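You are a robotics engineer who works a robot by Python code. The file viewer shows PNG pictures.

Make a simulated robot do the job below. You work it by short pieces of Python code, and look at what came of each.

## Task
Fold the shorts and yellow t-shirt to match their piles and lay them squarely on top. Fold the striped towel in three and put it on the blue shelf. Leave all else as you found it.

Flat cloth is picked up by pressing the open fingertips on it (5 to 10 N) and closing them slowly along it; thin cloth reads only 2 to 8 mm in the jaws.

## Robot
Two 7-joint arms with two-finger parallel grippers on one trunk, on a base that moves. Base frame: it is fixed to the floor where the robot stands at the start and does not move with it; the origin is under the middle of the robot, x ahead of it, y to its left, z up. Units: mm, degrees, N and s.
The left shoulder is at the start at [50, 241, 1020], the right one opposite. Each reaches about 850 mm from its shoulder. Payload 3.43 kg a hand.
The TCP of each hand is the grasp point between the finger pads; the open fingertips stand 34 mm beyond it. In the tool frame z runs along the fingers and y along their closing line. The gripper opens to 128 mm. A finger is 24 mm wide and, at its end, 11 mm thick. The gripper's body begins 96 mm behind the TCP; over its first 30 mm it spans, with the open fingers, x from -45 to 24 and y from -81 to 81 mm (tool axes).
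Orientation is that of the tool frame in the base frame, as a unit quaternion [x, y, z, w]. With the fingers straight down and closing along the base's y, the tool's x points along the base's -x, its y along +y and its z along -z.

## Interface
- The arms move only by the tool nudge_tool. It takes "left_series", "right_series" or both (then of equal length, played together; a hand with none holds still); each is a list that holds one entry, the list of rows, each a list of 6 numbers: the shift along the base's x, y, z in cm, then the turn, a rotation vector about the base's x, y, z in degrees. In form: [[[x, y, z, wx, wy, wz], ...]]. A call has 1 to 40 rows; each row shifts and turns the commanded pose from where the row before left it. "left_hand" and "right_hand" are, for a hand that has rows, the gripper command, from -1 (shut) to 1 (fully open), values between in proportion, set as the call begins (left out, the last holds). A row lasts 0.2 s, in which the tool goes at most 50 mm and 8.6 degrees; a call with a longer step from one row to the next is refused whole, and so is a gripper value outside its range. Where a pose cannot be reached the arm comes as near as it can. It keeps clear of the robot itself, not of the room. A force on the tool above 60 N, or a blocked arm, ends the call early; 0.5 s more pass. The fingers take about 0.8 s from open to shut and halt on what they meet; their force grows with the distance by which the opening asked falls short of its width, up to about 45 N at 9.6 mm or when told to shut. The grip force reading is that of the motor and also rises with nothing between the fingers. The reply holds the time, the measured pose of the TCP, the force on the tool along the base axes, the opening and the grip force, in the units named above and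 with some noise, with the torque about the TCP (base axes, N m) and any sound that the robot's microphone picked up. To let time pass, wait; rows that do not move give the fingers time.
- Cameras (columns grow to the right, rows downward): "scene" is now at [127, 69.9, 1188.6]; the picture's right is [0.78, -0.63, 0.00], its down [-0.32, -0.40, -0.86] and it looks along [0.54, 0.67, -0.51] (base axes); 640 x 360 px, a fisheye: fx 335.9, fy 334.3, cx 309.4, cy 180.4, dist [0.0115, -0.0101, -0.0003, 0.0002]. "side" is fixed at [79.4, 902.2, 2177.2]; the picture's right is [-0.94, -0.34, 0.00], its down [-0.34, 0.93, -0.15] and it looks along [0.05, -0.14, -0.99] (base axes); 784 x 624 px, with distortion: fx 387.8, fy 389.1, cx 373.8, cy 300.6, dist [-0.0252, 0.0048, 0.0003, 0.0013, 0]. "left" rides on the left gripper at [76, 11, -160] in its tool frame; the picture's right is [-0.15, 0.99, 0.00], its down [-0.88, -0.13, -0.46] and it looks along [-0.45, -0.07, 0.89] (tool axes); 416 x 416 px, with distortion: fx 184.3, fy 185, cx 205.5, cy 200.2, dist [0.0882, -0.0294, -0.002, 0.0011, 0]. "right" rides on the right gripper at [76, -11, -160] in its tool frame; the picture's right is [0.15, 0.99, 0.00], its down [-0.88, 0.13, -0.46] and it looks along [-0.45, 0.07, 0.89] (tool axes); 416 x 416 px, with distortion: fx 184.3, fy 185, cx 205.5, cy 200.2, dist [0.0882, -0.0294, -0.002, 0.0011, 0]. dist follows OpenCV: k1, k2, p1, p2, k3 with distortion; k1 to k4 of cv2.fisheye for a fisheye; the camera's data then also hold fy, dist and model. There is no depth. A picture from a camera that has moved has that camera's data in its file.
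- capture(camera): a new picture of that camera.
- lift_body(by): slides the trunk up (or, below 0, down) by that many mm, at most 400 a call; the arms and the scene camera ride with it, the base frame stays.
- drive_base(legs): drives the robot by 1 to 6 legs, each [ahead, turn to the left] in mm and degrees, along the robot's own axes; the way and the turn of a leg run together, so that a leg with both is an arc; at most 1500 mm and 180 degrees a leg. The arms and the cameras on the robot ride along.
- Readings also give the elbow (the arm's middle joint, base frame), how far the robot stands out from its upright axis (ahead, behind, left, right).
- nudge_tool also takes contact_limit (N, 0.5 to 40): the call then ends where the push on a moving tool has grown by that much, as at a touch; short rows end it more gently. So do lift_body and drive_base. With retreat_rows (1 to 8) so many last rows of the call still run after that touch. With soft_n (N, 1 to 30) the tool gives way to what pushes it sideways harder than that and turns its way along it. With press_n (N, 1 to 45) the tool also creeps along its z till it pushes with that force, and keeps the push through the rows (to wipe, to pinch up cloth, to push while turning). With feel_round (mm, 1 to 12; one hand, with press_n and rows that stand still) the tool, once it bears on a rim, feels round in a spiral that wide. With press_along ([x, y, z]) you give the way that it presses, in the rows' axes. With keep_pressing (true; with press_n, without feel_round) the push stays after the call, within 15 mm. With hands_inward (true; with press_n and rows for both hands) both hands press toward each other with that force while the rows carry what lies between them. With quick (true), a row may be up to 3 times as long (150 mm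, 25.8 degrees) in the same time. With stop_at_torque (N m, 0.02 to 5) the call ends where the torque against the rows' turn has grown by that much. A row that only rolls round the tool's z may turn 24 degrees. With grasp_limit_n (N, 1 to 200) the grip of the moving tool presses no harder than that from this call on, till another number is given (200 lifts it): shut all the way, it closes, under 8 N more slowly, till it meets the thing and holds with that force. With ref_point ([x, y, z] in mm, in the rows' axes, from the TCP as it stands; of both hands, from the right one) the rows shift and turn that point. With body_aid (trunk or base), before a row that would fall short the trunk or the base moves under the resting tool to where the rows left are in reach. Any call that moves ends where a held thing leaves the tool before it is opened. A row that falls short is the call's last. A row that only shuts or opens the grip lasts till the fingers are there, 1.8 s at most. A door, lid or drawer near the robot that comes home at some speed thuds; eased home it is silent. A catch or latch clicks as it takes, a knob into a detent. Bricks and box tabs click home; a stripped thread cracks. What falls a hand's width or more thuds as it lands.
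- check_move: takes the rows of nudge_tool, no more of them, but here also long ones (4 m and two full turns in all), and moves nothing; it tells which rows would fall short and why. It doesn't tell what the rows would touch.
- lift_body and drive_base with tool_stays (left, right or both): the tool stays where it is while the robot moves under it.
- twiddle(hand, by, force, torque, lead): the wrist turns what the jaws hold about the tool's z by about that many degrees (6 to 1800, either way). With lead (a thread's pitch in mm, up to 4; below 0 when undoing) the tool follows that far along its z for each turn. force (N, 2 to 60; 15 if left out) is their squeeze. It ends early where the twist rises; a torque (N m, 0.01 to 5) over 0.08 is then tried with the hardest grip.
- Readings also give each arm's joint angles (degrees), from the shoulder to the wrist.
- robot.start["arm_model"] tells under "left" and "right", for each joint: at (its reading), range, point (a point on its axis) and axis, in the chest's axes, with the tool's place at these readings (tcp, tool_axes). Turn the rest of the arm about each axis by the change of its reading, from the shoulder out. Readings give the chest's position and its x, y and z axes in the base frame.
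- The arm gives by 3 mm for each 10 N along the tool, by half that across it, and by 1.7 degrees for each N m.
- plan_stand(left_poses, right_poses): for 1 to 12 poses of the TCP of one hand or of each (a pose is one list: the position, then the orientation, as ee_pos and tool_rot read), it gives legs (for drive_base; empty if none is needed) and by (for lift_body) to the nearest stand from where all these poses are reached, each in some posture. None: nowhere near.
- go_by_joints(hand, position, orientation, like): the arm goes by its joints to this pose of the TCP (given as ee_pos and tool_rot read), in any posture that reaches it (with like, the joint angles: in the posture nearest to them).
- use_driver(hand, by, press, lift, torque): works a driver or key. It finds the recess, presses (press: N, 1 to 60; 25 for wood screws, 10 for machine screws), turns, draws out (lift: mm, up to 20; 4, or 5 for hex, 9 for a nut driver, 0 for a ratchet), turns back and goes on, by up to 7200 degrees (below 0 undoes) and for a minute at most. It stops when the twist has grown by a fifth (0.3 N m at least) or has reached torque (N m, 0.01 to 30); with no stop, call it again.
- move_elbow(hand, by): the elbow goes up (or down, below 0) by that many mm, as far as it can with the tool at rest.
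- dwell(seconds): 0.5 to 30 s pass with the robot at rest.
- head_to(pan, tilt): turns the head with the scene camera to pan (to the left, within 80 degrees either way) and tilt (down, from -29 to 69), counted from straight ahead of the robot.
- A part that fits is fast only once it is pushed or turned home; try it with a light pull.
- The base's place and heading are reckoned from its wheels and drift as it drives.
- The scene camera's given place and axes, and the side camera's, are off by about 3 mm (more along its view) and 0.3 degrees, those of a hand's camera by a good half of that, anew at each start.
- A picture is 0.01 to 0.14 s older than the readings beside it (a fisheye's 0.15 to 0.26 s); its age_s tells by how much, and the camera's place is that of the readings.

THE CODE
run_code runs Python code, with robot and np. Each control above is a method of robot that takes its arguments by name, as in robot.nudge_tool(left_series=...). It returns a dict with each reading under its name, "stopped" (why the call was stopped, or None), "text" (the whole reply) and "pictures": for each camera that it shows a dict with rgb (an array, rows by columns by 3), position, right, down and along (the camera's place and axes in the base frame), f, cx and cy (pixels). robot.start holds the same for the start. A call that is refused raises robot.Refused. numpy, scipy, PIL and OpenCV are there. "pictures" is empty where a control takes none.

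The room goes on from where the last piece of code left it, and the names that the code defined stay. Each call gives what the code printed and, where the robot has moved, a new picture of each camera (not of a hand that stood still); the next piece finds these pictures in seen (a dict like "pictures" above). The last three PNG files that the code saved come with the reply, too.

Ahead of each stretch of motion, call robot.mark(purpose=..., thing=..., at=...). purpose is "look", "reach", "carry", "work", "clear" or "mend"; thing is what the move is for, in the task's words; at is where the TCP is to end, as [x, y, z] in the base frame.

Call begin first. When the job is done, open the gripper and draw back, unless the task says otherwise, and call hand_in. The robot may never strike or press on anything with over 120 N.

Request:
begin()

```text
The code runs in /workdir/runs/start0.
clock: 0.0
left_ee_pos: [299.1, 463.6, 1003.8]
left_tool_rot: [0.001, 1.0, 0.0, 0.0]
left_contact_force: [0.0, 0.0, 0.0]
left_wrist_torque: [0.0, 0.0, 0.0]
left_finger_gap: 128.2
left_grip_force: 0.0
left_joint angles: [21.1, 126.3, -7.1, 105.7, 127.4, -96.1, 8.5]
left_elbow: [3.0, 492.0, 1196.0]
right_ee_pos: [369.8, 45.3, 1070.1]
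right_tool_rot: [0.0, 1.0, 0.0, 0.0]
right_contact_force: [0.0, 0.0, 0.0]
right_wrist_torque: [0.0, 0.0, 0.0]
right_finger_gap: 128.2
right_grip_force: 0.0
right_joint angles: [139.6, 1.1, -101.1, 72.3, -40.1, 97.2, -110.5]
right_elbow: [254.0, -227.0, 1253.0]
trunk travel left (down, up): [-191.0, 210.0]
robot x, y, heading: [-1.2, -2.5, 0.1]
stands out: [420.0, 280.0, 560.0, 290.0]
chest position: [-0.0, -0.0, 1019.6]
chest axes: [[1.0, 0.0, 0.0], [0.0, 1.0, 0.0], [0.0, 0.0, 1.0]]
head pan, tilt: [50.8, 30.9]
at 0 s; pictures: scene, right, left, side
```

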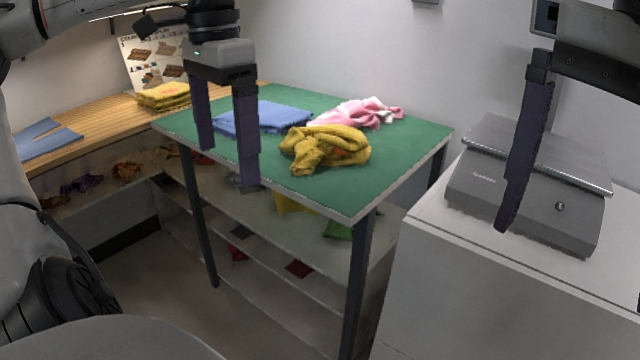

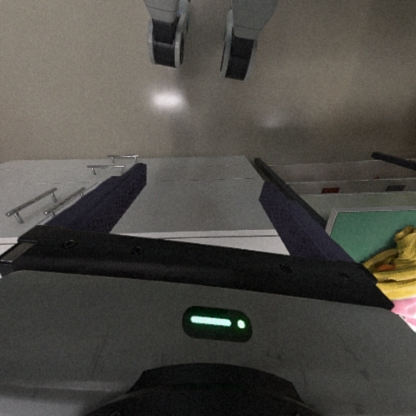

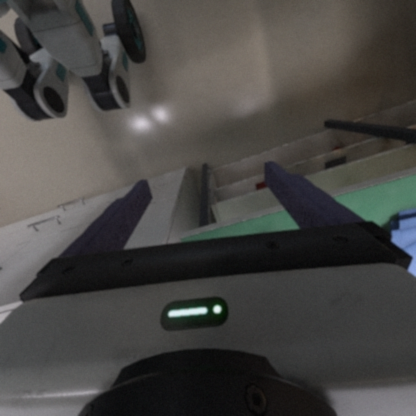

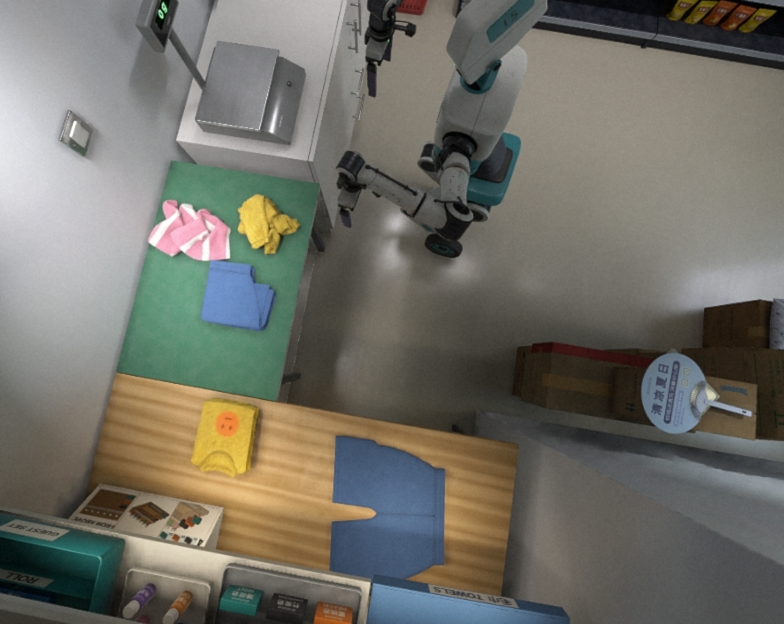

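```python
import cv2, json
from PIL import Image
print(robot.start.keys())
for k,v in robot.start['pictures'].items():
    print(k, {a:(b if a!='rgb' else b.shape) for a,b in v.items()})
print(robot.start['arm_model'])
def save(img,name,scale=1,box=None):
    if box is not None:
        img=img[box[1]:box[3],box[0]:box[2]]
    if scale!=1: img=cv2.resize(img,None,fx=scale,fy=scale,interpolation=cv2.INTER_CUBIC)
    Image.fromarray(img).save(name)
s=robot.start['pictures']['side']['rgb']
save(s,'a.png',4,(100,140,360,400))
save(s,'b.png',3,(60,370,600,624))
save(robot.start['pictures']['scene']['rgb'],'c.png',2.5)
```

```text
dict_keys(['stopped', 'text', 'clock', 'left_ee_pos', 'left_tool_rot', 'left_contact_force', 'left_wrist_torque', 'left_finger_gap', 'left_grip_force', 'left_joint angles', 'left_elbow', 'right_ee_pos', 'right_tool_rot', 'right_contact_force', 'right_wrist_torque', 'right_finger_gap', 'right_grip_force', 'right_joint angles', 'right_elbow', 'trunk travel left (down, up)', 'robot x, y, heading', 'stands out', 'chest position', 'chest axes', 'head pan, tilt', 'pictures', 'arm_model'])
scene {'position': array([ 127. ,   69.9, 1188.6]), 'right': array([ 0.775 , -0.6319,  0.    ]), 'down': array([-0.3241, -0.3975, -0.8584]), 'along': array([ 0.5425,  0.6653, -0.5129]), 'f': 335.9, 'cx': 309.4, 'cy': 180.4, 'fy': 334.3, 'dist': array([ 0.0115, -0.0101, -0.0003,  0.0002]), 'model': 'fisheye', 'age_s': 0.228, 'rgb': (360, 640, 3)}
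right {'position': array([ 293.8,   33.8, 1228.9]), 'right': array([-1.466e-01,  9.892e-01, -4.000e-04]), 'down': array([0.8799, 0.1305, 0.457 ]), 'along': array([ 0.4521,  0.0667, -0.8895]), 'f': 184.3, 'cx': 205.5, 'cy': 200.2, 'fy': 185.0, 'dist': array([ 0.0882, -0.0294, -0.002 ,  0.0011,  0.    ]), 'model': 'radial', 'age_s': 0.018, 'rgb': (416, 416, 3)}
left {'position': array([ 224.3,  475.5, 1163.4]), 'right': array([ 0.1481,  0.9889, -0.0012]), 'down': array([ 0.88  , -0.1313,  0.4565]), 'along': array([ 0.4513, -0.0687, -0.8897]), 'f': 184.3, 'cx': 205.5, 'cy': 200.2, 'fy': 185.0, 'dist': array([ 0.0882, -0.0294, -0.002 ,  0.0011,  0.    ]), 'model': 'radial', 'age_s': 0.041, 'rgb': (416, 416, 3)}
side {'position': array([  79.4,  902.2, 2177.2]), 'right': array([-0.9389, -0.3441,  0.    ]), 'down': array([-0.3404,  0.929 , -0.1454]), 'along': array([ 0.05  , -0.1365, -0.9894]), 'f': 387.8, 'cx': 373.8, 'cy': 300.6, 'fy': 389.1, 'dist': array([-0.0252,  0.0048,  0.0003,  0.0013,  0.    ]), 'model': 'radial', 'age_s': 0.122, 'rgb': (624, 784, 3)}
{'left': {'at': [21.11, 126.3, -7.05, 105.74, 127.41, -96.06, 8.53], 'range': [[-66.0, 170.0], [-23.0, 147.0], [-147.0, 147.0], [2.0, 144.0], [-164.0, 164.0], [-115.0, 115.0], [-172.0, 172.0]], 'point': [[50.0, 176.8, 0.0], [50.0, 241.2, 0.0], [30.2, 316.1, 51.4], [3.1, 492.4, 176.5], [98.6, 494.1, 198.7], [299.2, 463.7, 220.2], [299.2, 463.7, 165.2]], 'axis': [[0.0, -1.0, 0.0], [0.9329, 0.0, 0.3602], [0.2133, -0.8059, -0.5523], [0.1735, 0.5876, -0.7903], [-0.9833, 0.1487, -0.1053], [-0.1496, -0.9887, 0.0007], [0.0004, 0.0007, 1.0]], 'slides': [False, False, False, False, False, False, False], 'tcp': [299.1, 463.6, -15.8], 'tool_axes': [[-1.0, 0.0012, 0.0003], [0.0012, 1.0, -0.0007], [-0.0004, -0.0007, -1.0]]}, 'right':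 {'at': [139.56, 1.07, -101.06, 72.34, -40.13, 97.18, -110.52], 'range': [[-66.0, 170.0], [-23.0, 147.0], [-147.0, 147.0], [2.0, 144.0], [-164.0, 164.0], [-115.0, 115.0], [-172.0, 172.0]], 'point': [[50.0, -176.7, 0.0], [50.0, -241.1, 0.0], [110.3, -242.9, 70.8], [254.2, -227.3, 233.7], [298.9, -144.4, 260.9], [369.7, 45.2, 286.5], [369.8, 45.2, 231.5]], 'axis': [[0.0, -1.0, 0.0], [0.7611, 0.0, -0.6487], [0.6486, -0.0186, 0.7609], [-0.7446, 0.1917, 0.6393], [0.3471, 0.9294, 0.1255], [-0.9368, 0.3499, -0.0002], [0.0003, 0.0005, -1.0]], 'slides': [False, False, False, False, False, False, False], 'tcp': [369.8, 45.3, 50.5], 'tool_axes': [[-1.0, -0.0007, -0.0003], [-0.0007, 1.0, 0.0005], [0.0003, 0.0005, -1.0]]}}
at 0 s; pictures: a.png, b.png, c.png
```

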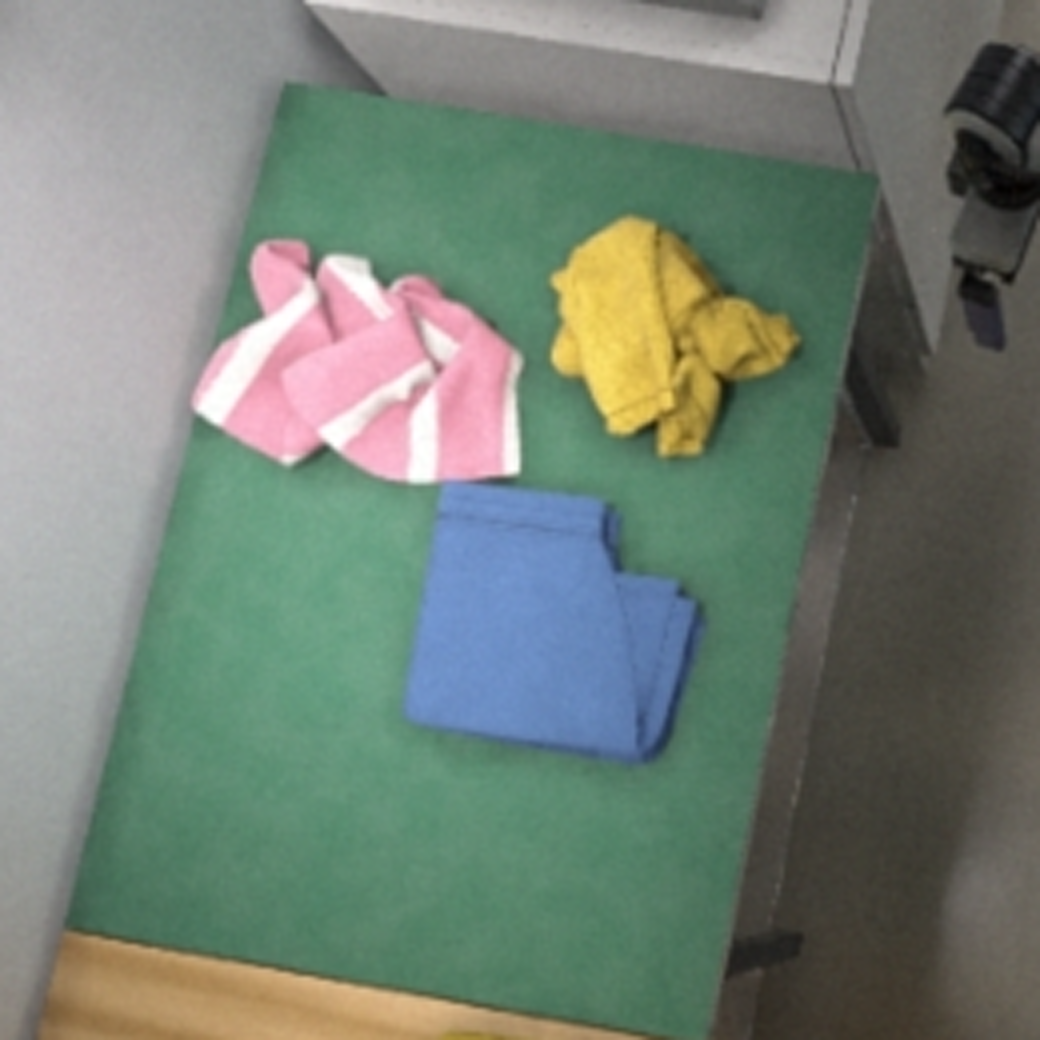

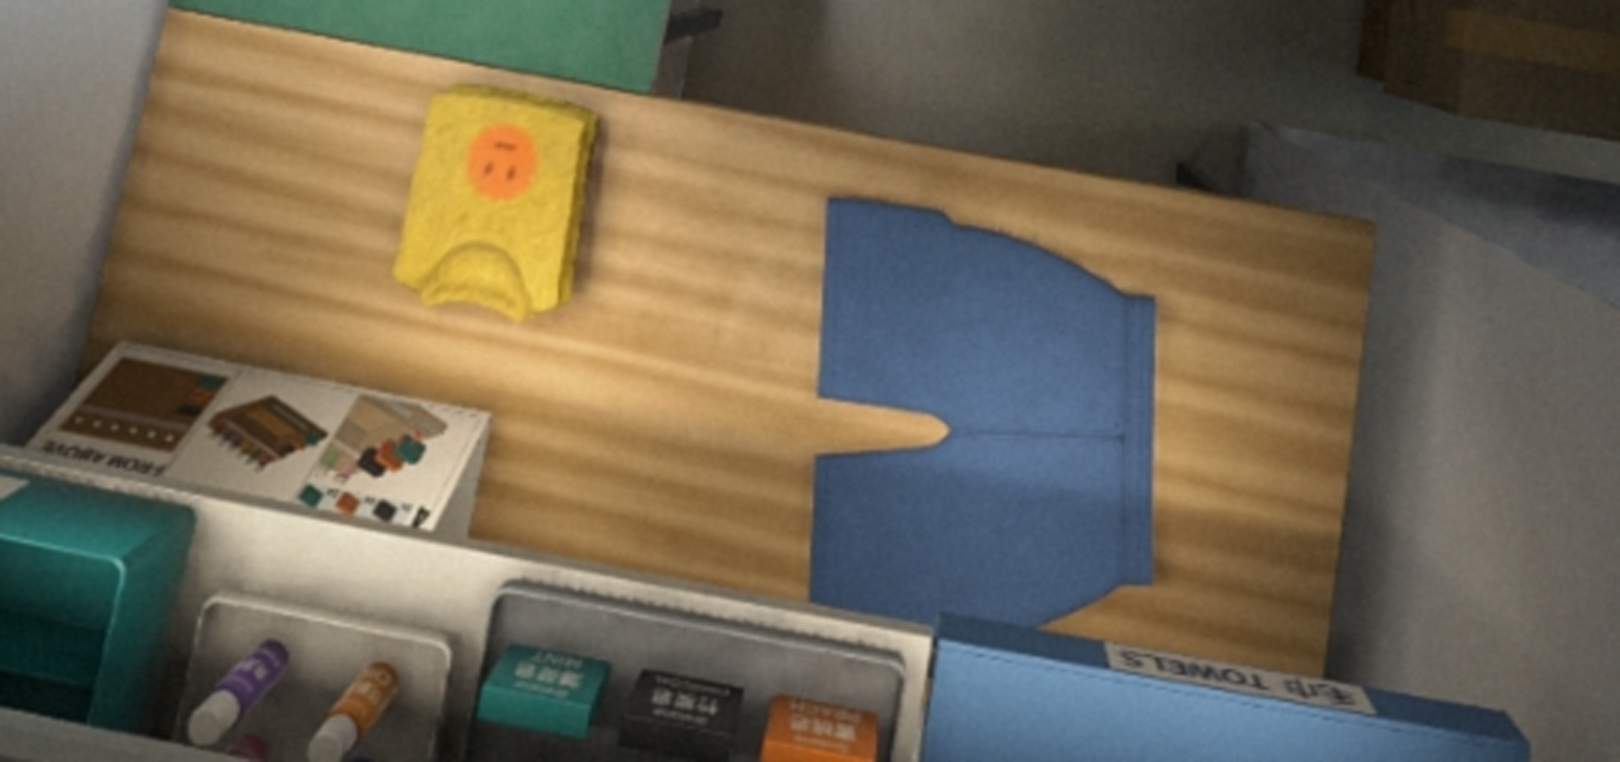

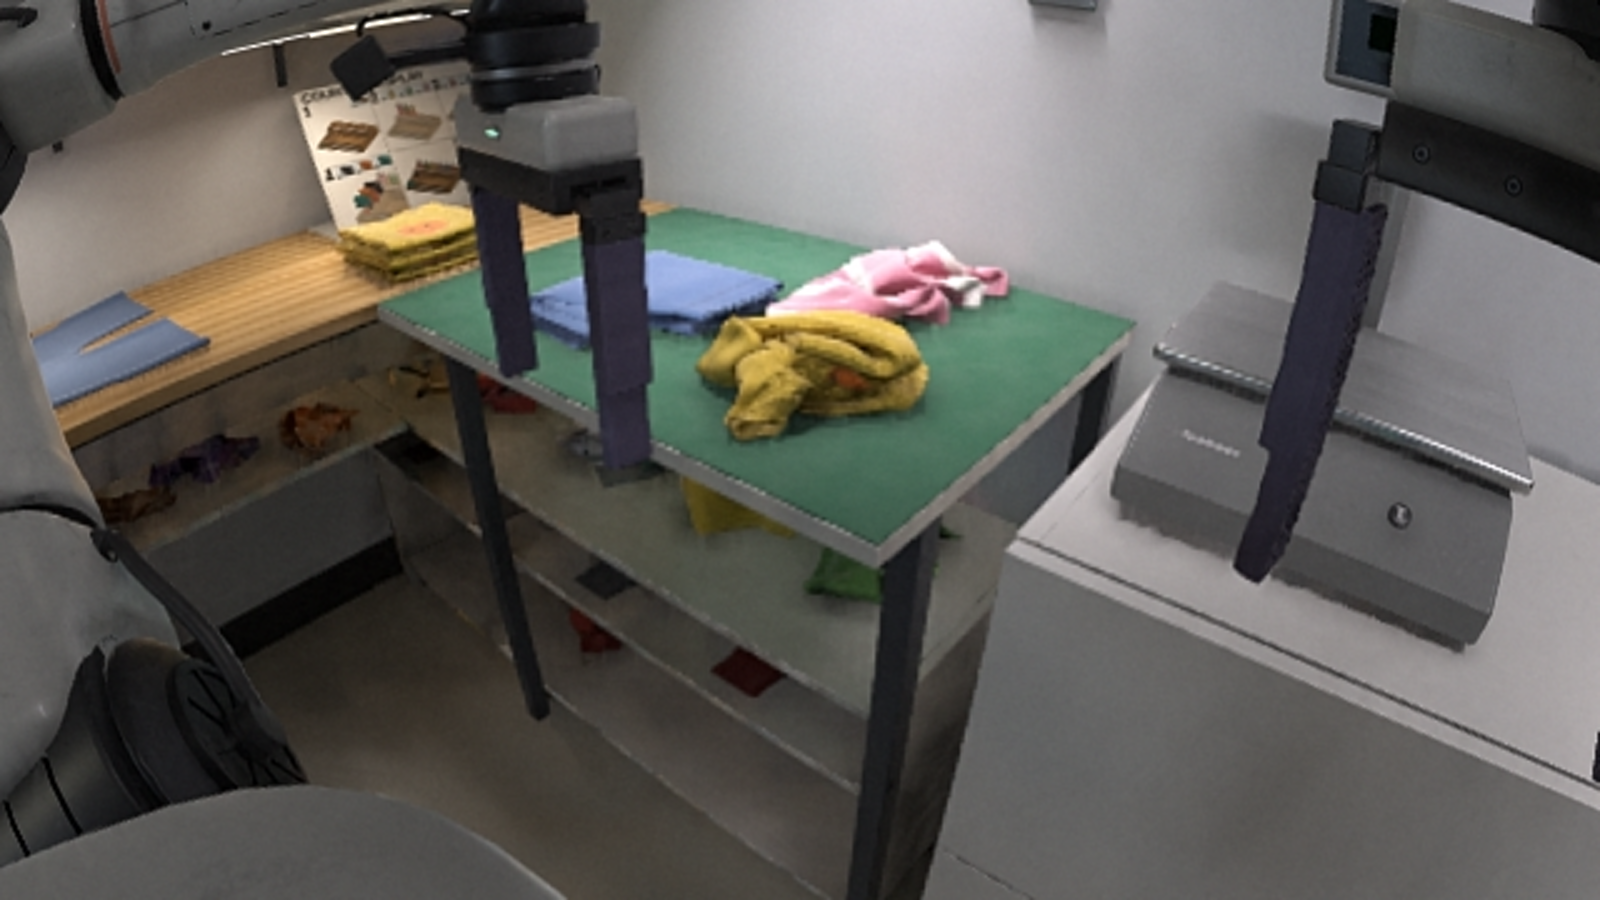

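```python
def ray(c,uv):
    uv=np.array(uv,float).reshape(-1,1,2)
    K=np.array([[c['f'],0,c['cx']],[0,c['fy'],c['cy']],[0,0,1]])
    if c['model']=='fisheye':
        xd=(uv[:,0,0]-c['cx'])/c['f']; yd=(uv[:,0,1]-c['cy'])/c['fy']
        td=np.hypot(xd,yd); th=td.copy(); k=c['dist']
        for _ in range(20):
            th=td/(1+k[0]*th**2+k[1]*th**4+k[2]*th**6+k[3]*th**8)
        s=np.sin(th)/np.maximum(td,1e-9)
        d=np.stack([xd*s,yd*s,np.cos(th)],1)
    else:
        n=cv2.undistortPointsIter(uv,K,np.array(c['dist']),None,None,(3,50,1e-9)).reshape(-1,2)
        d=np.c_[n,np.ones(len(n))]
    R=np.stack([c['right'],c['down'],c['along']],1)
    d=d@R.T
    return d/np.linalg.norm(d,axis=1,keepdims=True)
def onz(c,uv,z):
    d=ray(c,uv); p=np.array(c['position'])
    t=(z-p[2])/d[:,2]
    r=p+d*t[:,None]
    return r[0] if np.ndim(uv)==1 else r
def proj(c,P):
    P=np.array(P,float); sh=P.shape[:-1]; P=P.reshape(-1,3)
    R=np.stack([c['right'],c['down'],c['along']],1)
    q=(P-c['position'])@R
    k=c['dist']
    if c['model']=='fisheye':
        r=np.hypot(q[:,0],q[:,1]); th=np.arctan2(r,q[:,2])
        td=th*(1+k[0]*th**2+k[1]*th**4+k[2]*th**6+k[3]*th**8)
        x=q[:,0]/np.maximum(r,1e-9)*td; y=q[:,1]/np.maximum(r,1e-9)*td
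    else:
        a=q[:,0]/q[:,2]; b=q[:,1]/q[:,2]; r2=a*a+b*b
        rad=1+k[0]*r2+k[1]*r2**2+k[4]*r2**3
        x=a*rad+2*k[2]*a*b+k[3]*(r2+2*a*a); y=b*rad+k[2]*(r2+2*b*b)+2*k[3]*a*b
        bad=(q[:,2]<=1)|(r2>3.2); x[bad]=-1e3; y[bad]=-1e3
    return np.stack([x*c['f']+c['cx'],y*c['fy']+c['cy']],1).reshape(*sh,2)
def tri(*obs):
    A=np.zeros((3,3)); b=np.zeros(3); L=[]
    for c,uv in obs:
        d=ray(c,uv)[0]; M=np.eye(3)-np.outer(d,d); A+=M; b+=M@c['position']; L.append((M,c['position']))
    p=np.linalg.solve(A,b)
    return p.round(1),[round(float(np.linalg.norm(M@(p-o))),1) for M,o in L]
P0=robot.start['pictures']; S0=P0['side']; C0=P0['scene']
A=lambda x,y:(100+(x+.5)/4-.5,140+(y+.5)/4-.5)
B=lambda x,y:(60+(x+.5)/3-.5,370+(y+.5)/3-.5)
C=lambda x,y:((x+.5)/2.5-.5,(y+.5)/2.5-.5)
print('green near corner',tri((S0,A(877,177)),(C0,C(877,547))))
print('green far corner',tri((S0,A(285,83)),(C0,C(1136,322))))
print('green/wood near',tri((S0,B(651,92)),(C0,C(380,305))))
print('green/wood far',tri((S0,A(65,930)),(C0,C(680,207))))
print('shorts leg corner',tri((S0,B(828,199)),(C0,C(210,342))))
print('shorts leg corner',tri((S0,B(819,398)),(C0,C(168,319))))
print('shorts leg corner',tri((S0,B(816,457)),(C0,C(153,311))))
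print('crotch',tri((S0,B(948,430)),(C0,C(78,352))))
print('cab corner',tri((S0,A(851,84)),(C0,C(1007,550))))
```

```text
green near corner (array([481.2, 383.5, 834.1]), [4.8, 4.8])
green far corner (array([1036.7,  485.8,  838.6]), [2.9, 2.9])
green/wood near (array([ 338.3, 1149.3,  835.3]), [0.6, 0.6])
green/wood far (array([ 891.5, 1256.4,  839.7]), [3.4, 3.4])
shorts leg corner (array([ 107.1, 1186.2,  845.1]), [3.0, 3.0])
shorts leg corner (array([  45.3, 1385.9,  839.5]), [0.2, 0.2])
shorts leg corner (array([  24.3, 1441. ,  845.1]), [3.0, 3.0])
crotch (array([-100.9, 1366.3,  843.3]), [4.1, 4.1])
cab corner (array([534.4, 311.8, 845.9]), [3.9, 3.9])
at 0 s; pictures: none, as the robot has not moved
```

```python
TH=np.radians(10.6)
U=np.array([np.cos(TH),np.sin(TH),0]); V=np.array([-np.sin(TH),np.cos(TH),0]); Z=np.array([0,0,1.])
RM=np.stack([U,V,Z],1)
def r2b(p): return np.array(p,float)@RM.T
def b2r(p): return np.array(p,float)@RM
def ortho(c,u0,u1,v0,v1,z=838,s=1.0,grid=100,name=None,pts=None,img=None):
    # picture: u to the right, v up
    us=np.arange(u0,u1,1/s); vs=np.arange(v1,v0,-1/s)
    UU,VV=np.meshgrid(us,vs); Pp=r2b(np.stack([UU,VV,np.full_like(UU,z)],-1))
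    uv=proj(c,Pp).astype(np.float32)
    im=cv2.remap(c['rgb'] if img is None else img,uv[...,0],uv[...,1],cv2.INTER_CUBIC)
    if grid:
        ov=im.copy()
        for u in range(int(np.ceil(u0/grid))*grid,int(u1),grid):
            x=int(round((u-u0)*s)); cv2.line(ov,(x,0),(x,im.shape[0]),(255,255,255),1)
        for v in range(int(np.ceil(v0/grid))*grid,int(v1),grid):
            y=int(round((v1-v)*s)); cv2.line(ov,(0,y),(im.shape[1],y),(255,255,255),1)
        im=cv2.addWeighted(ov,0.3,im,0.7,0)
        for u in range(int(np.ceil(u0/grid))*grid,int(u1),grid):
            x=int(round((u-u0)*s)); cv2.putText(im,str(u),(x+2,12),0,0.42,(255,0,0),1,cv2.LINE_AA)
        for v in range(int(np.ceil(v0/grid))*grid,int(v1),grid):
            y=int(round((v1-v)*s)); cv2.putText(im,str(v),(2,y-2),0,0.42,(255,0,0),1,cv2.LINE_AA)
    if pts is not None:
        for p in pts: cv2.circle(im,(int((p[0]-u0)*s),int((v1-p[1])*s)),4,(255,0,255),1)
    if name: Image.fromarray(im).save(name)
    return im
def avg(cam,n=6):
    ims=[]
    for i in range(n):
        c=robot.capture(camera=cam)
        c=c['pictures'][cam] if 'pictures' in c else c
        ims.append(c['rgb'].astype(np.float32))
    c=dict(c); c['rgb']=np.mean(ims,0).round().astype(np.uint8); return c
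S1=avg('side',8)
ortho(S1,-700,1250,-400,1800,s=0.6,name='a.png')
ortho(S1,-300,1200,1000,1750,s=1.1,name='b.png')
ortho(S1,500,1200,250,1100,s=1.5,name='c.png')
```

```text
at 0 s; pictures: a.png, b.png, c.png
```

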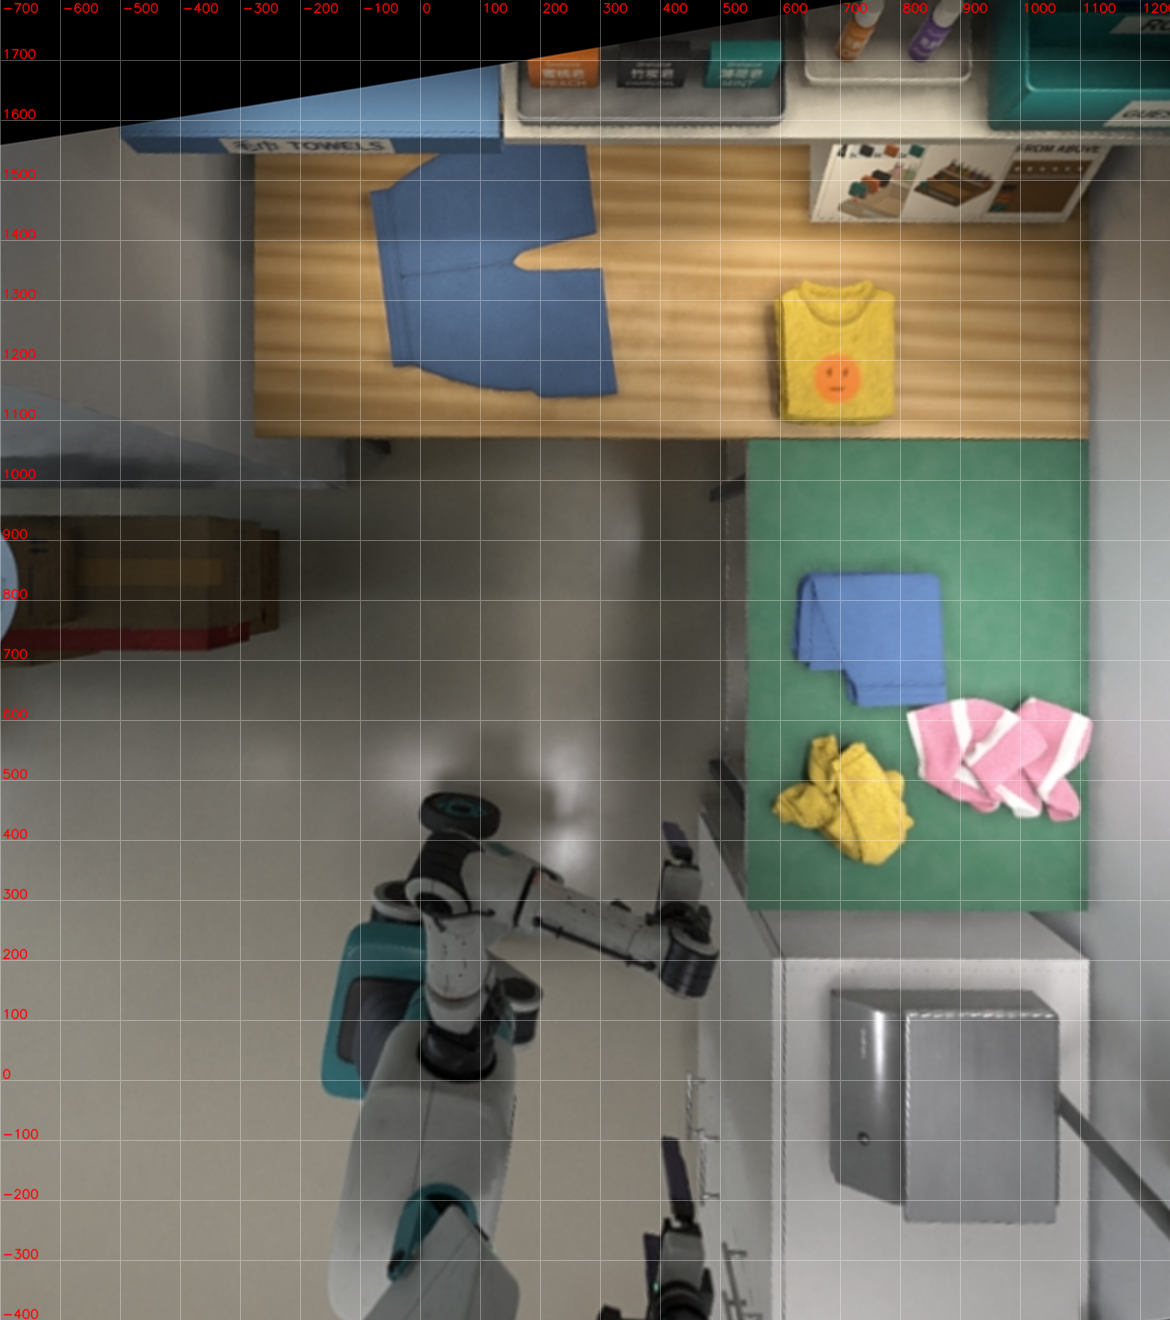

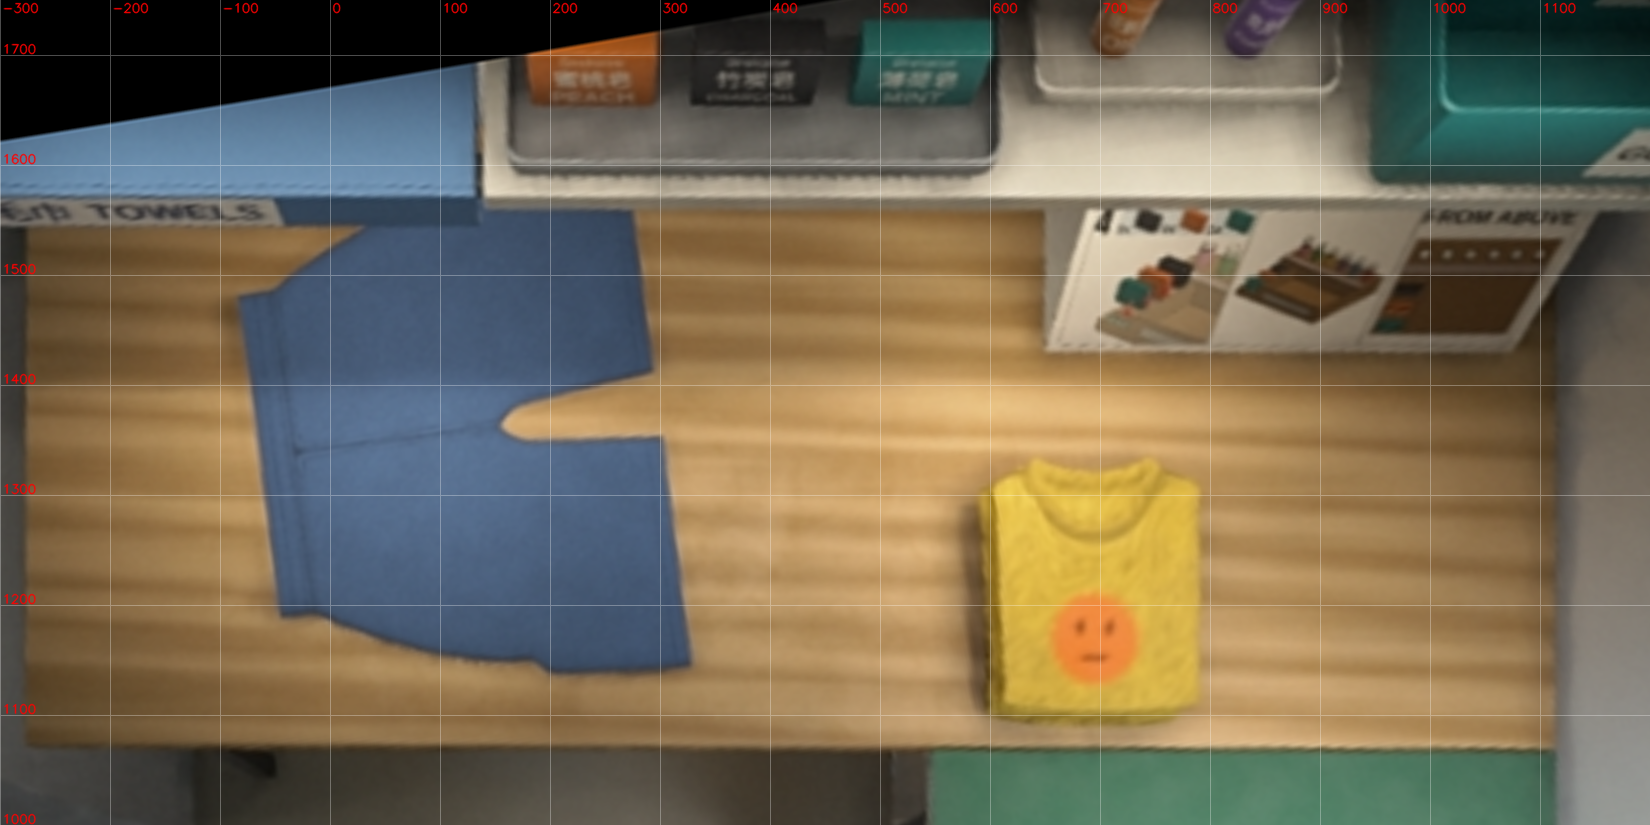

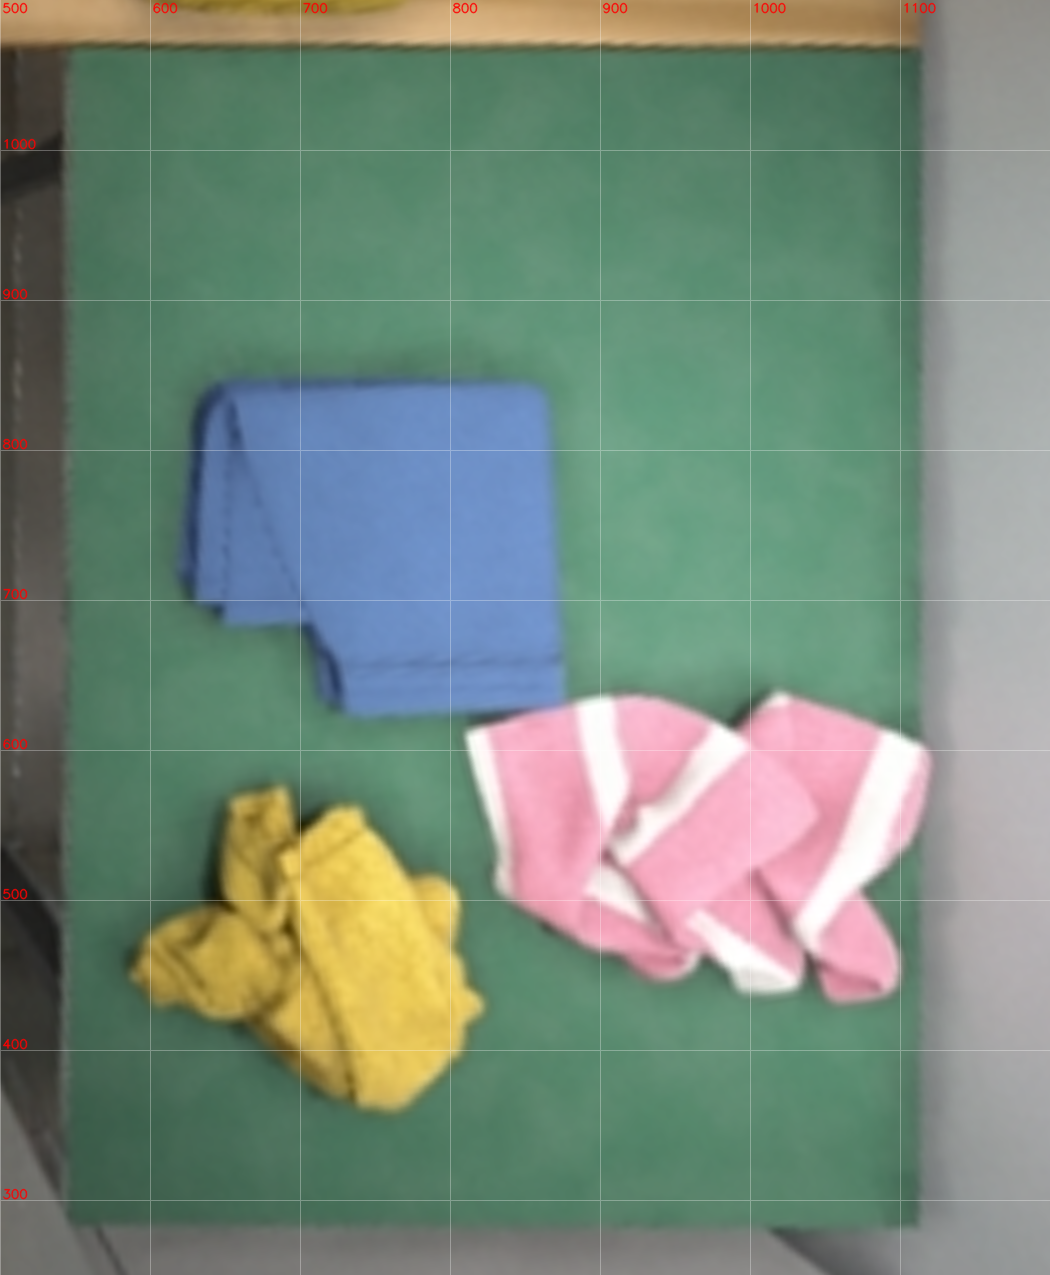

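```python
C1=avg('scene',8)
save(C1['rgb'],'a.png',6,(110,60,290,160))
save(C1['rgb'],'b.png',6,(250,80,430,190))
save(S1['rgb'],'c.png',2.5,(380,0,784,624))
print(b2r(S1['position']))
print([m for m in dir(robot) if not m.startswith('_')])
```

```text
[ 244.00597525  872.19853476 2177.2       ]
['Refused', 'start']
at 0 s; pictures: a.png, b.png, c.png
```

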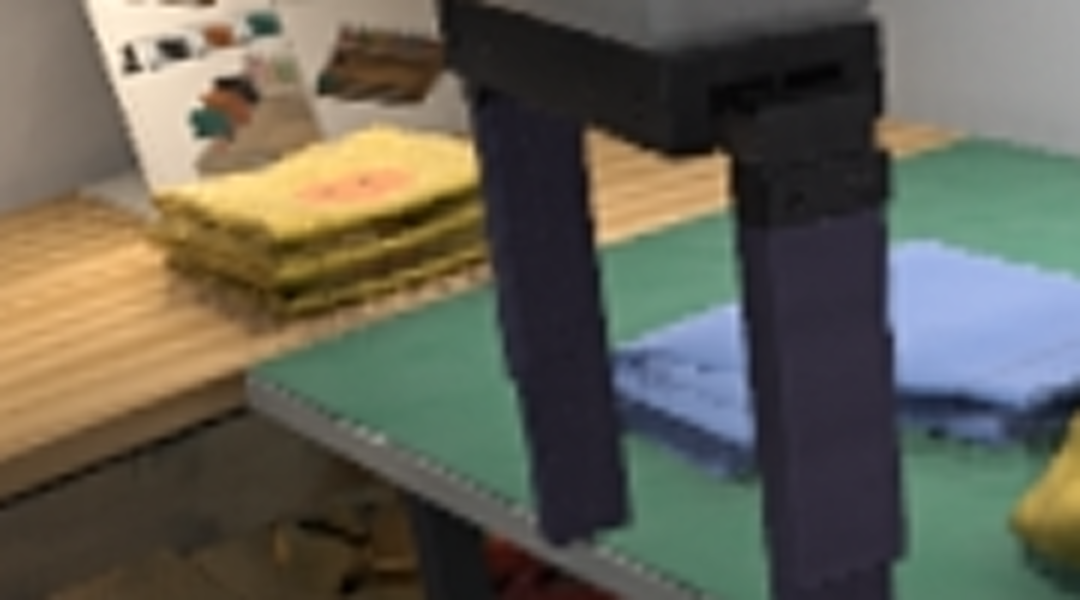

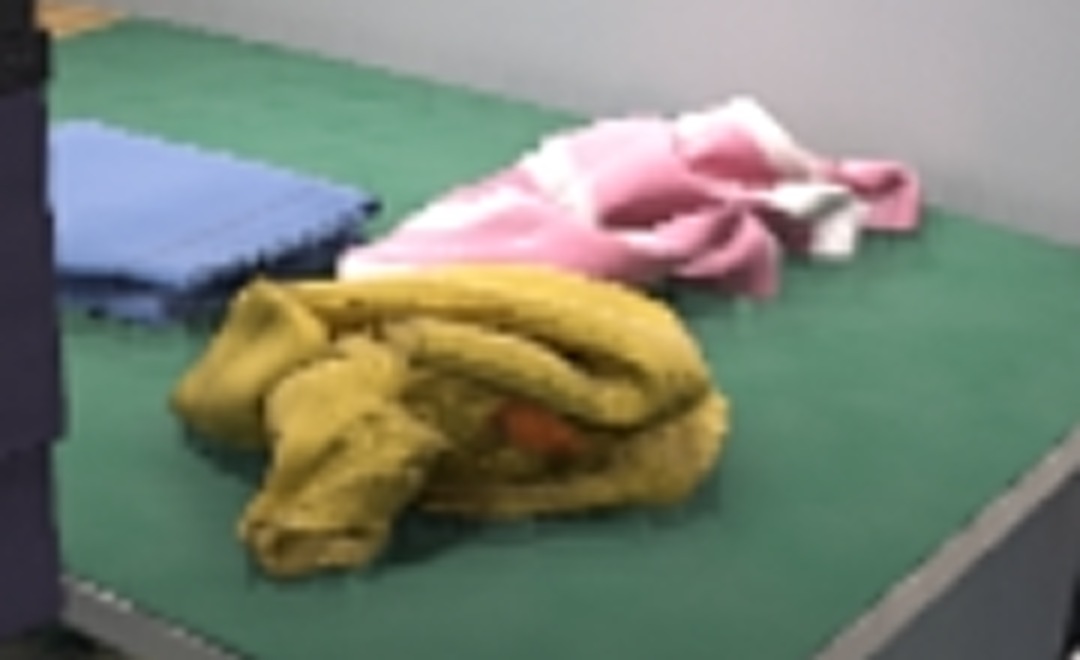

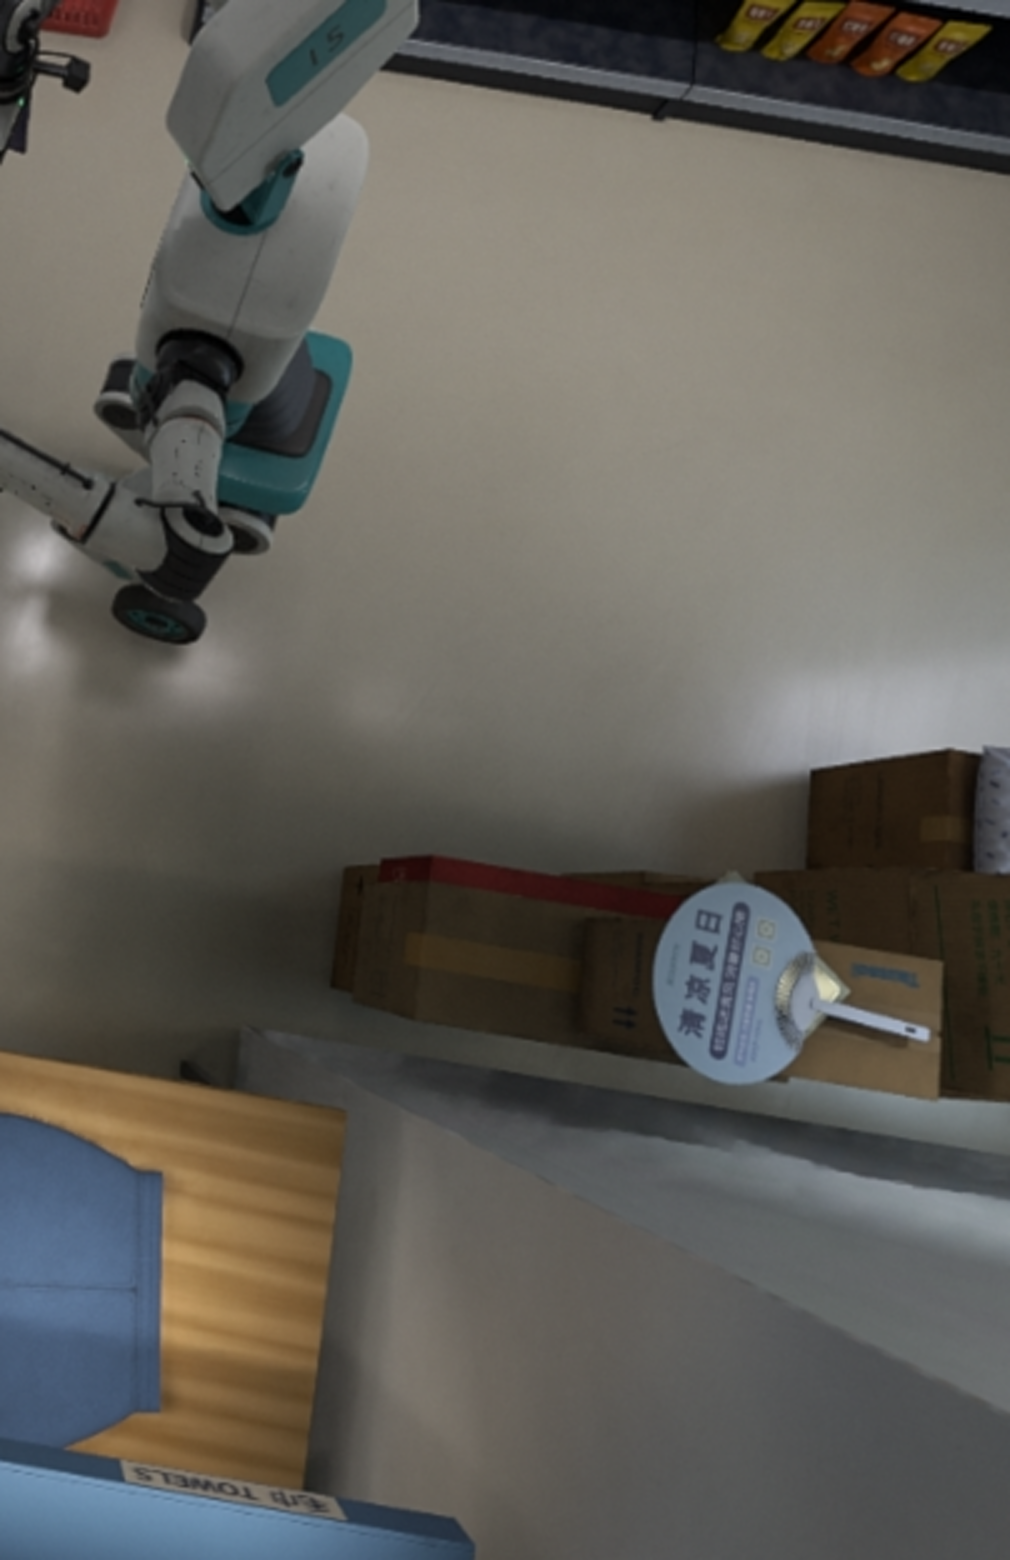

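```python
from scipy.spatial.transform import Rotation as Rot, Slerp
from scipy.interpolate import CubicSpline, PchipInterpolator
ST=dict(robot.start)
def upd(r):
    for k,v in r.items():
        if k not in('pictures',): ST[k]=v
    return r
def pose(h): return np.array(ST[h+'_ee_pos'],float),Rot.from_quat(ST[h+'_tool_rot'])
AM=robot.start['arm_model']
def fk(h,q):
    m=AM[h]; R=np.eye(3); t=np.zeros(3); pts=[]
    for i in range(7):
        p=np.array(m['point'][i]); a=np.array(m['axis'][i]); a=a/np.linalg.norm(a)
        pts.append(R@p+t)
        Ri=Rot.from_rotvec(a*np.radians(q[i]-m['at'][i])).as_matrix()
        t=R@(p-Ri@p)+t; R=R@Ri
    return R@np.array(m['tcp'])+t, R@np.array(m['tool_axes']).T, np.array(pts)
for h in('left','right'):
    for q in([0,0,0,0,0,0,0],[30,0,0,90,0,0,0],[30,40,0,90,0,0,0],[30,40,30,90,0,0,0]):
        p,R,pts=fk(h,q); print(h,q,p.round(),pts[3].round(),pts[5].round(),R.T.round(2).tolist())
def brief(r=None):
    r=ST
    for h in('left','right'):
        p,R=pose(h); M=R.as_matrix()
        print(h,'room',b2r(p).round(1),'tip',b2r(p+34*M[:,2]).round(1),'z',b2r(M[:,2]).round(2),'y',b2r(M[:,1]).round(2),'F',r[h+'_contact_force'],'gap',r[h+'_finger_gap'],'gf',r[h+'_grip_force'],'\n    q',r[h+'_joint angles'],'elb',b2r(r[h+'_elbow']).round())
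    x,y,hd=r['robot x, y, heading']
    print('base room',b2r([x,y,0])[:2].round(1),'hd',round(hd-10.6,1),'chest z',r['chest position'][2],'out',r['stands out'],'stopped',r['stopped'],'t',r['clock'])
brief()
r=robot.check_move(left_series=[[[3,-20,-10,0,0,0]]],right_series=[[[-4,-30,-17,0,0,0]]])
print(r['text'] if 'text' in r else r)
```

```text
left [0, 0, 0, 0, 0, 0, 0] [  50.  241. -846.] [  70.  241. -310.] [  50.  241. -610.] [[-1.0, -0.0, -0.0], [-0.0, 1.0, 0.0], [0.0, 0.0, -1.0]]
left [30, 0, 0, 90, 0, 0, 0] [696. 241.  -8.] [ 222.  241. -258.] [ 492.  241. -126.] [[0.5, 0.0, -0.87], [0.0, 1.0, 0.0], [0.87, -0.0, 0.5]]
left [30, 40, 0, 90, 0, 0, 0] [658. 453.  59.] [ 186.  440. -196.] [454. 453. -59.] [[0.38, 0.64, -0.66], [-0.32, 0.77, 0.56], [0.87, -0.0, 0.5]]
left [30, 40, 30, 90, 0, 0, 0] [504. 666. 177.] [ 180.  448. -191.] [365. 576.   9.] [[0.38, 0.64, -0.66], [-0.71, 0.66, 0.23], [0.59, 0.38, 0.71]]
right [0, 0, 0, 0, 0, 0, 0] [  50. -241. -846.] [  70. -241. -310.] [  50. -241. -610.] [[-1.0, -0.0, 0.0], [-0.0, 1.0, -0.0], [-0.0, -0.0, -1.0]]
right [30, 0, 0, 90, 0, 0, 0] [ 697. -241.   -8.] [ 222. -241. -258.] [ 492. -241. -126.] [[0.5, -0.0, -0.87], [0.0, 1.0, -0.0], [0.87, -0.0, 0.5]]
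right [30, 40, 0, 90, 0, 0, 0] [ 658. -453.   59.] [ 186. -440. -196.] [ 454. -453.  -59.] [[0.38, -0.64, -0.66], [0.32, 0.77, -0.56], [0.87, -0.0, 0.5]]
right [30, 40, 30, 90, 0, 0, 0] [ 504. -666.  177.] [ 181. -448. -191.] [ 365. -576.    9.] [[0.38, -0.64, -0.66], [0.71, 0.66, -0.23], [0.59, -0.38, 0.71]]
left room [ 379.3  400.7 1003.8] tip [379.3 400.7 969.8] z [ 0.  0. -1.] y [0.19 0.98 0.  ] F [0.0, 0.0, 0.0] gap 128.2 gf 0.0 
    q [21.1, 126.3, -7.1, 105.7, 127.4, -96.1, 8.5] elb [  93.  483. 1196.]
right room [ 371.8  -23.5 1070.1] tip [ 371.8  -23.5 1036.1] z [ 0.  0. -1.] y [0.18 0.98 0.  ] F [0.0, 0.0, 0.0] gap 128.2 gf 0.0 
    q [139.6, 1.1, -101.1, 72.3, -40.1, 97.2, -110.5] elb [ 208. -270. 1253.]
base room [-1.6 -2.2] hd -10.5 chest z 1019.6 out [420.0, 280.0, 560.0, 290.0] stopped None t 0.0
every row is in reach
at 0 s; pictures: scene, side
```

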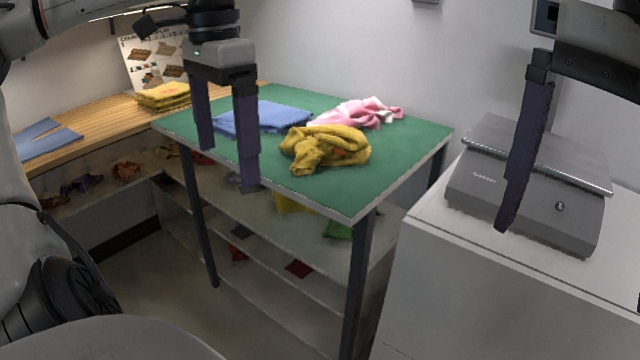

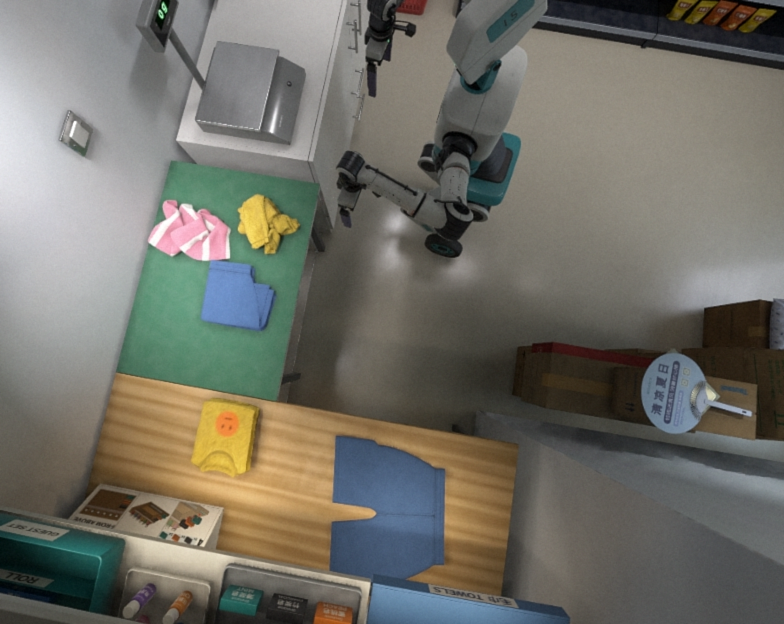

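```python
from scipy.optimize import least_squares
LO=np.array(AM['left']['range'])[:,0]; HI=np.array(AM['left']['range'])[:,1]
def ik(h,p,R,q0,w=0.02,margin=0):
    R=R.as_matrix() if isinstance(R,Rot) else R
    q0=np.clip(np.array(q0,float),LO+margin+.01,HI-margin-.01)
    def f(q):
        pp,RR,_=fk(h,q)
        return np.r_[pp-p,Rot.from_matrix(RR@R.T).as_rotvec()*300,w*(q-q0)]
    s=least_squares(f,q0,bounds=(LO+margin,HI-margin),xtol=1e-5,ftol=1e-5,max_nfev=60)
    return s.x,np.linalg.norm(s.fun[:6])
def ori(zd,yd):
    z=np.array(zd,float); z/=np.linalg.norm(z); y=np.array(yd,float); y=y-z*(y@z); y/=np.linalg.norm(y)
    return Rot.from_matrix(np.stack([np.cross(y,z),y,z],1))
def tool(yaw,tilt=0,roll=0):
    # yaw: direction the hand faces (camera is on the opposite side); tilt: fingers lean toward that direction; roll about tool z
    return Rot.from_euler('z',yaw,degrees=True)*Rot.from_euler('y',-tilt,degrees=True)*Rot.from_quat([0,1,0,0])*Rot.from_euler('z',roll,degrees=True)
print(tool(0,30).as_matrix().T.round(2))
for h,sg in(('left',1),('right',-1)):
    for q0 in([20,30,0,90,0,0,0],[20,50,-30,100,60,-60,0],[20,50,-30,100,-60,60,0],[20,50,30,100,-60,60,0],[20,50,30,100,60,-60,0],ST[h+'_joint angles']):
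        q,e=ik(h,np.array([400,sg*220,-150.]),tool(-sg*20,30),q0)
        print(h,q.round(),round(e,1),fk(h,q)[2][3].round())
```

```text
[[-0.87  0.   -0.5 ]
 [ 0.    1.    0.  ]
 [ 0.5   0.   -0.87]]
left [  44.   52.  -22.  140.   68. -107.   41.] 0.0 [ 200.  480. -130.]
left [  46.   56.  -26.  140.   70. -103.   43.] 0.0 [ 195.  492. -113.]
left [-13. 137.  15. 140.  91. -32.  55.] 0.0 [122. 447. 221.]
left [-18. 129.  22. 140.  88. -41.  55.] 0.0 [128. 478. 186.]
left [  39.   44.  -16.  140.   64. -115.   37.] 0.0 [ 210.  451. -164.]
left [-18. 128.  22. 140.  88. -42.  55.] 0.0 [128. 479. 184.]
right [  44.   52.  -22.  140.   68. -107.   41.] 0.0 [ 200. -480. -130.]
right [  46.   56.  -26.  140.   70. -103.   43.] 0.0 [ 195. -492. -113.]
right [-13. 137.  15. 140.  91. -32.  55.] 0.0 [ 122. -447.  221.]
right [-18. 129.  22. 140.  88. -41.  55.] 0.0 [ 128. -478.  186.]
right [  39.   44.  -16.  140.   64. -115.   37.] 0.0 [ 210. -451. -164.]
right [ 129.   70. -118.  140.  -99.   66. -128.] 0.0 [ 151. -527.   68.]
at 0 s; pictures: none, as the robot has not moved
```

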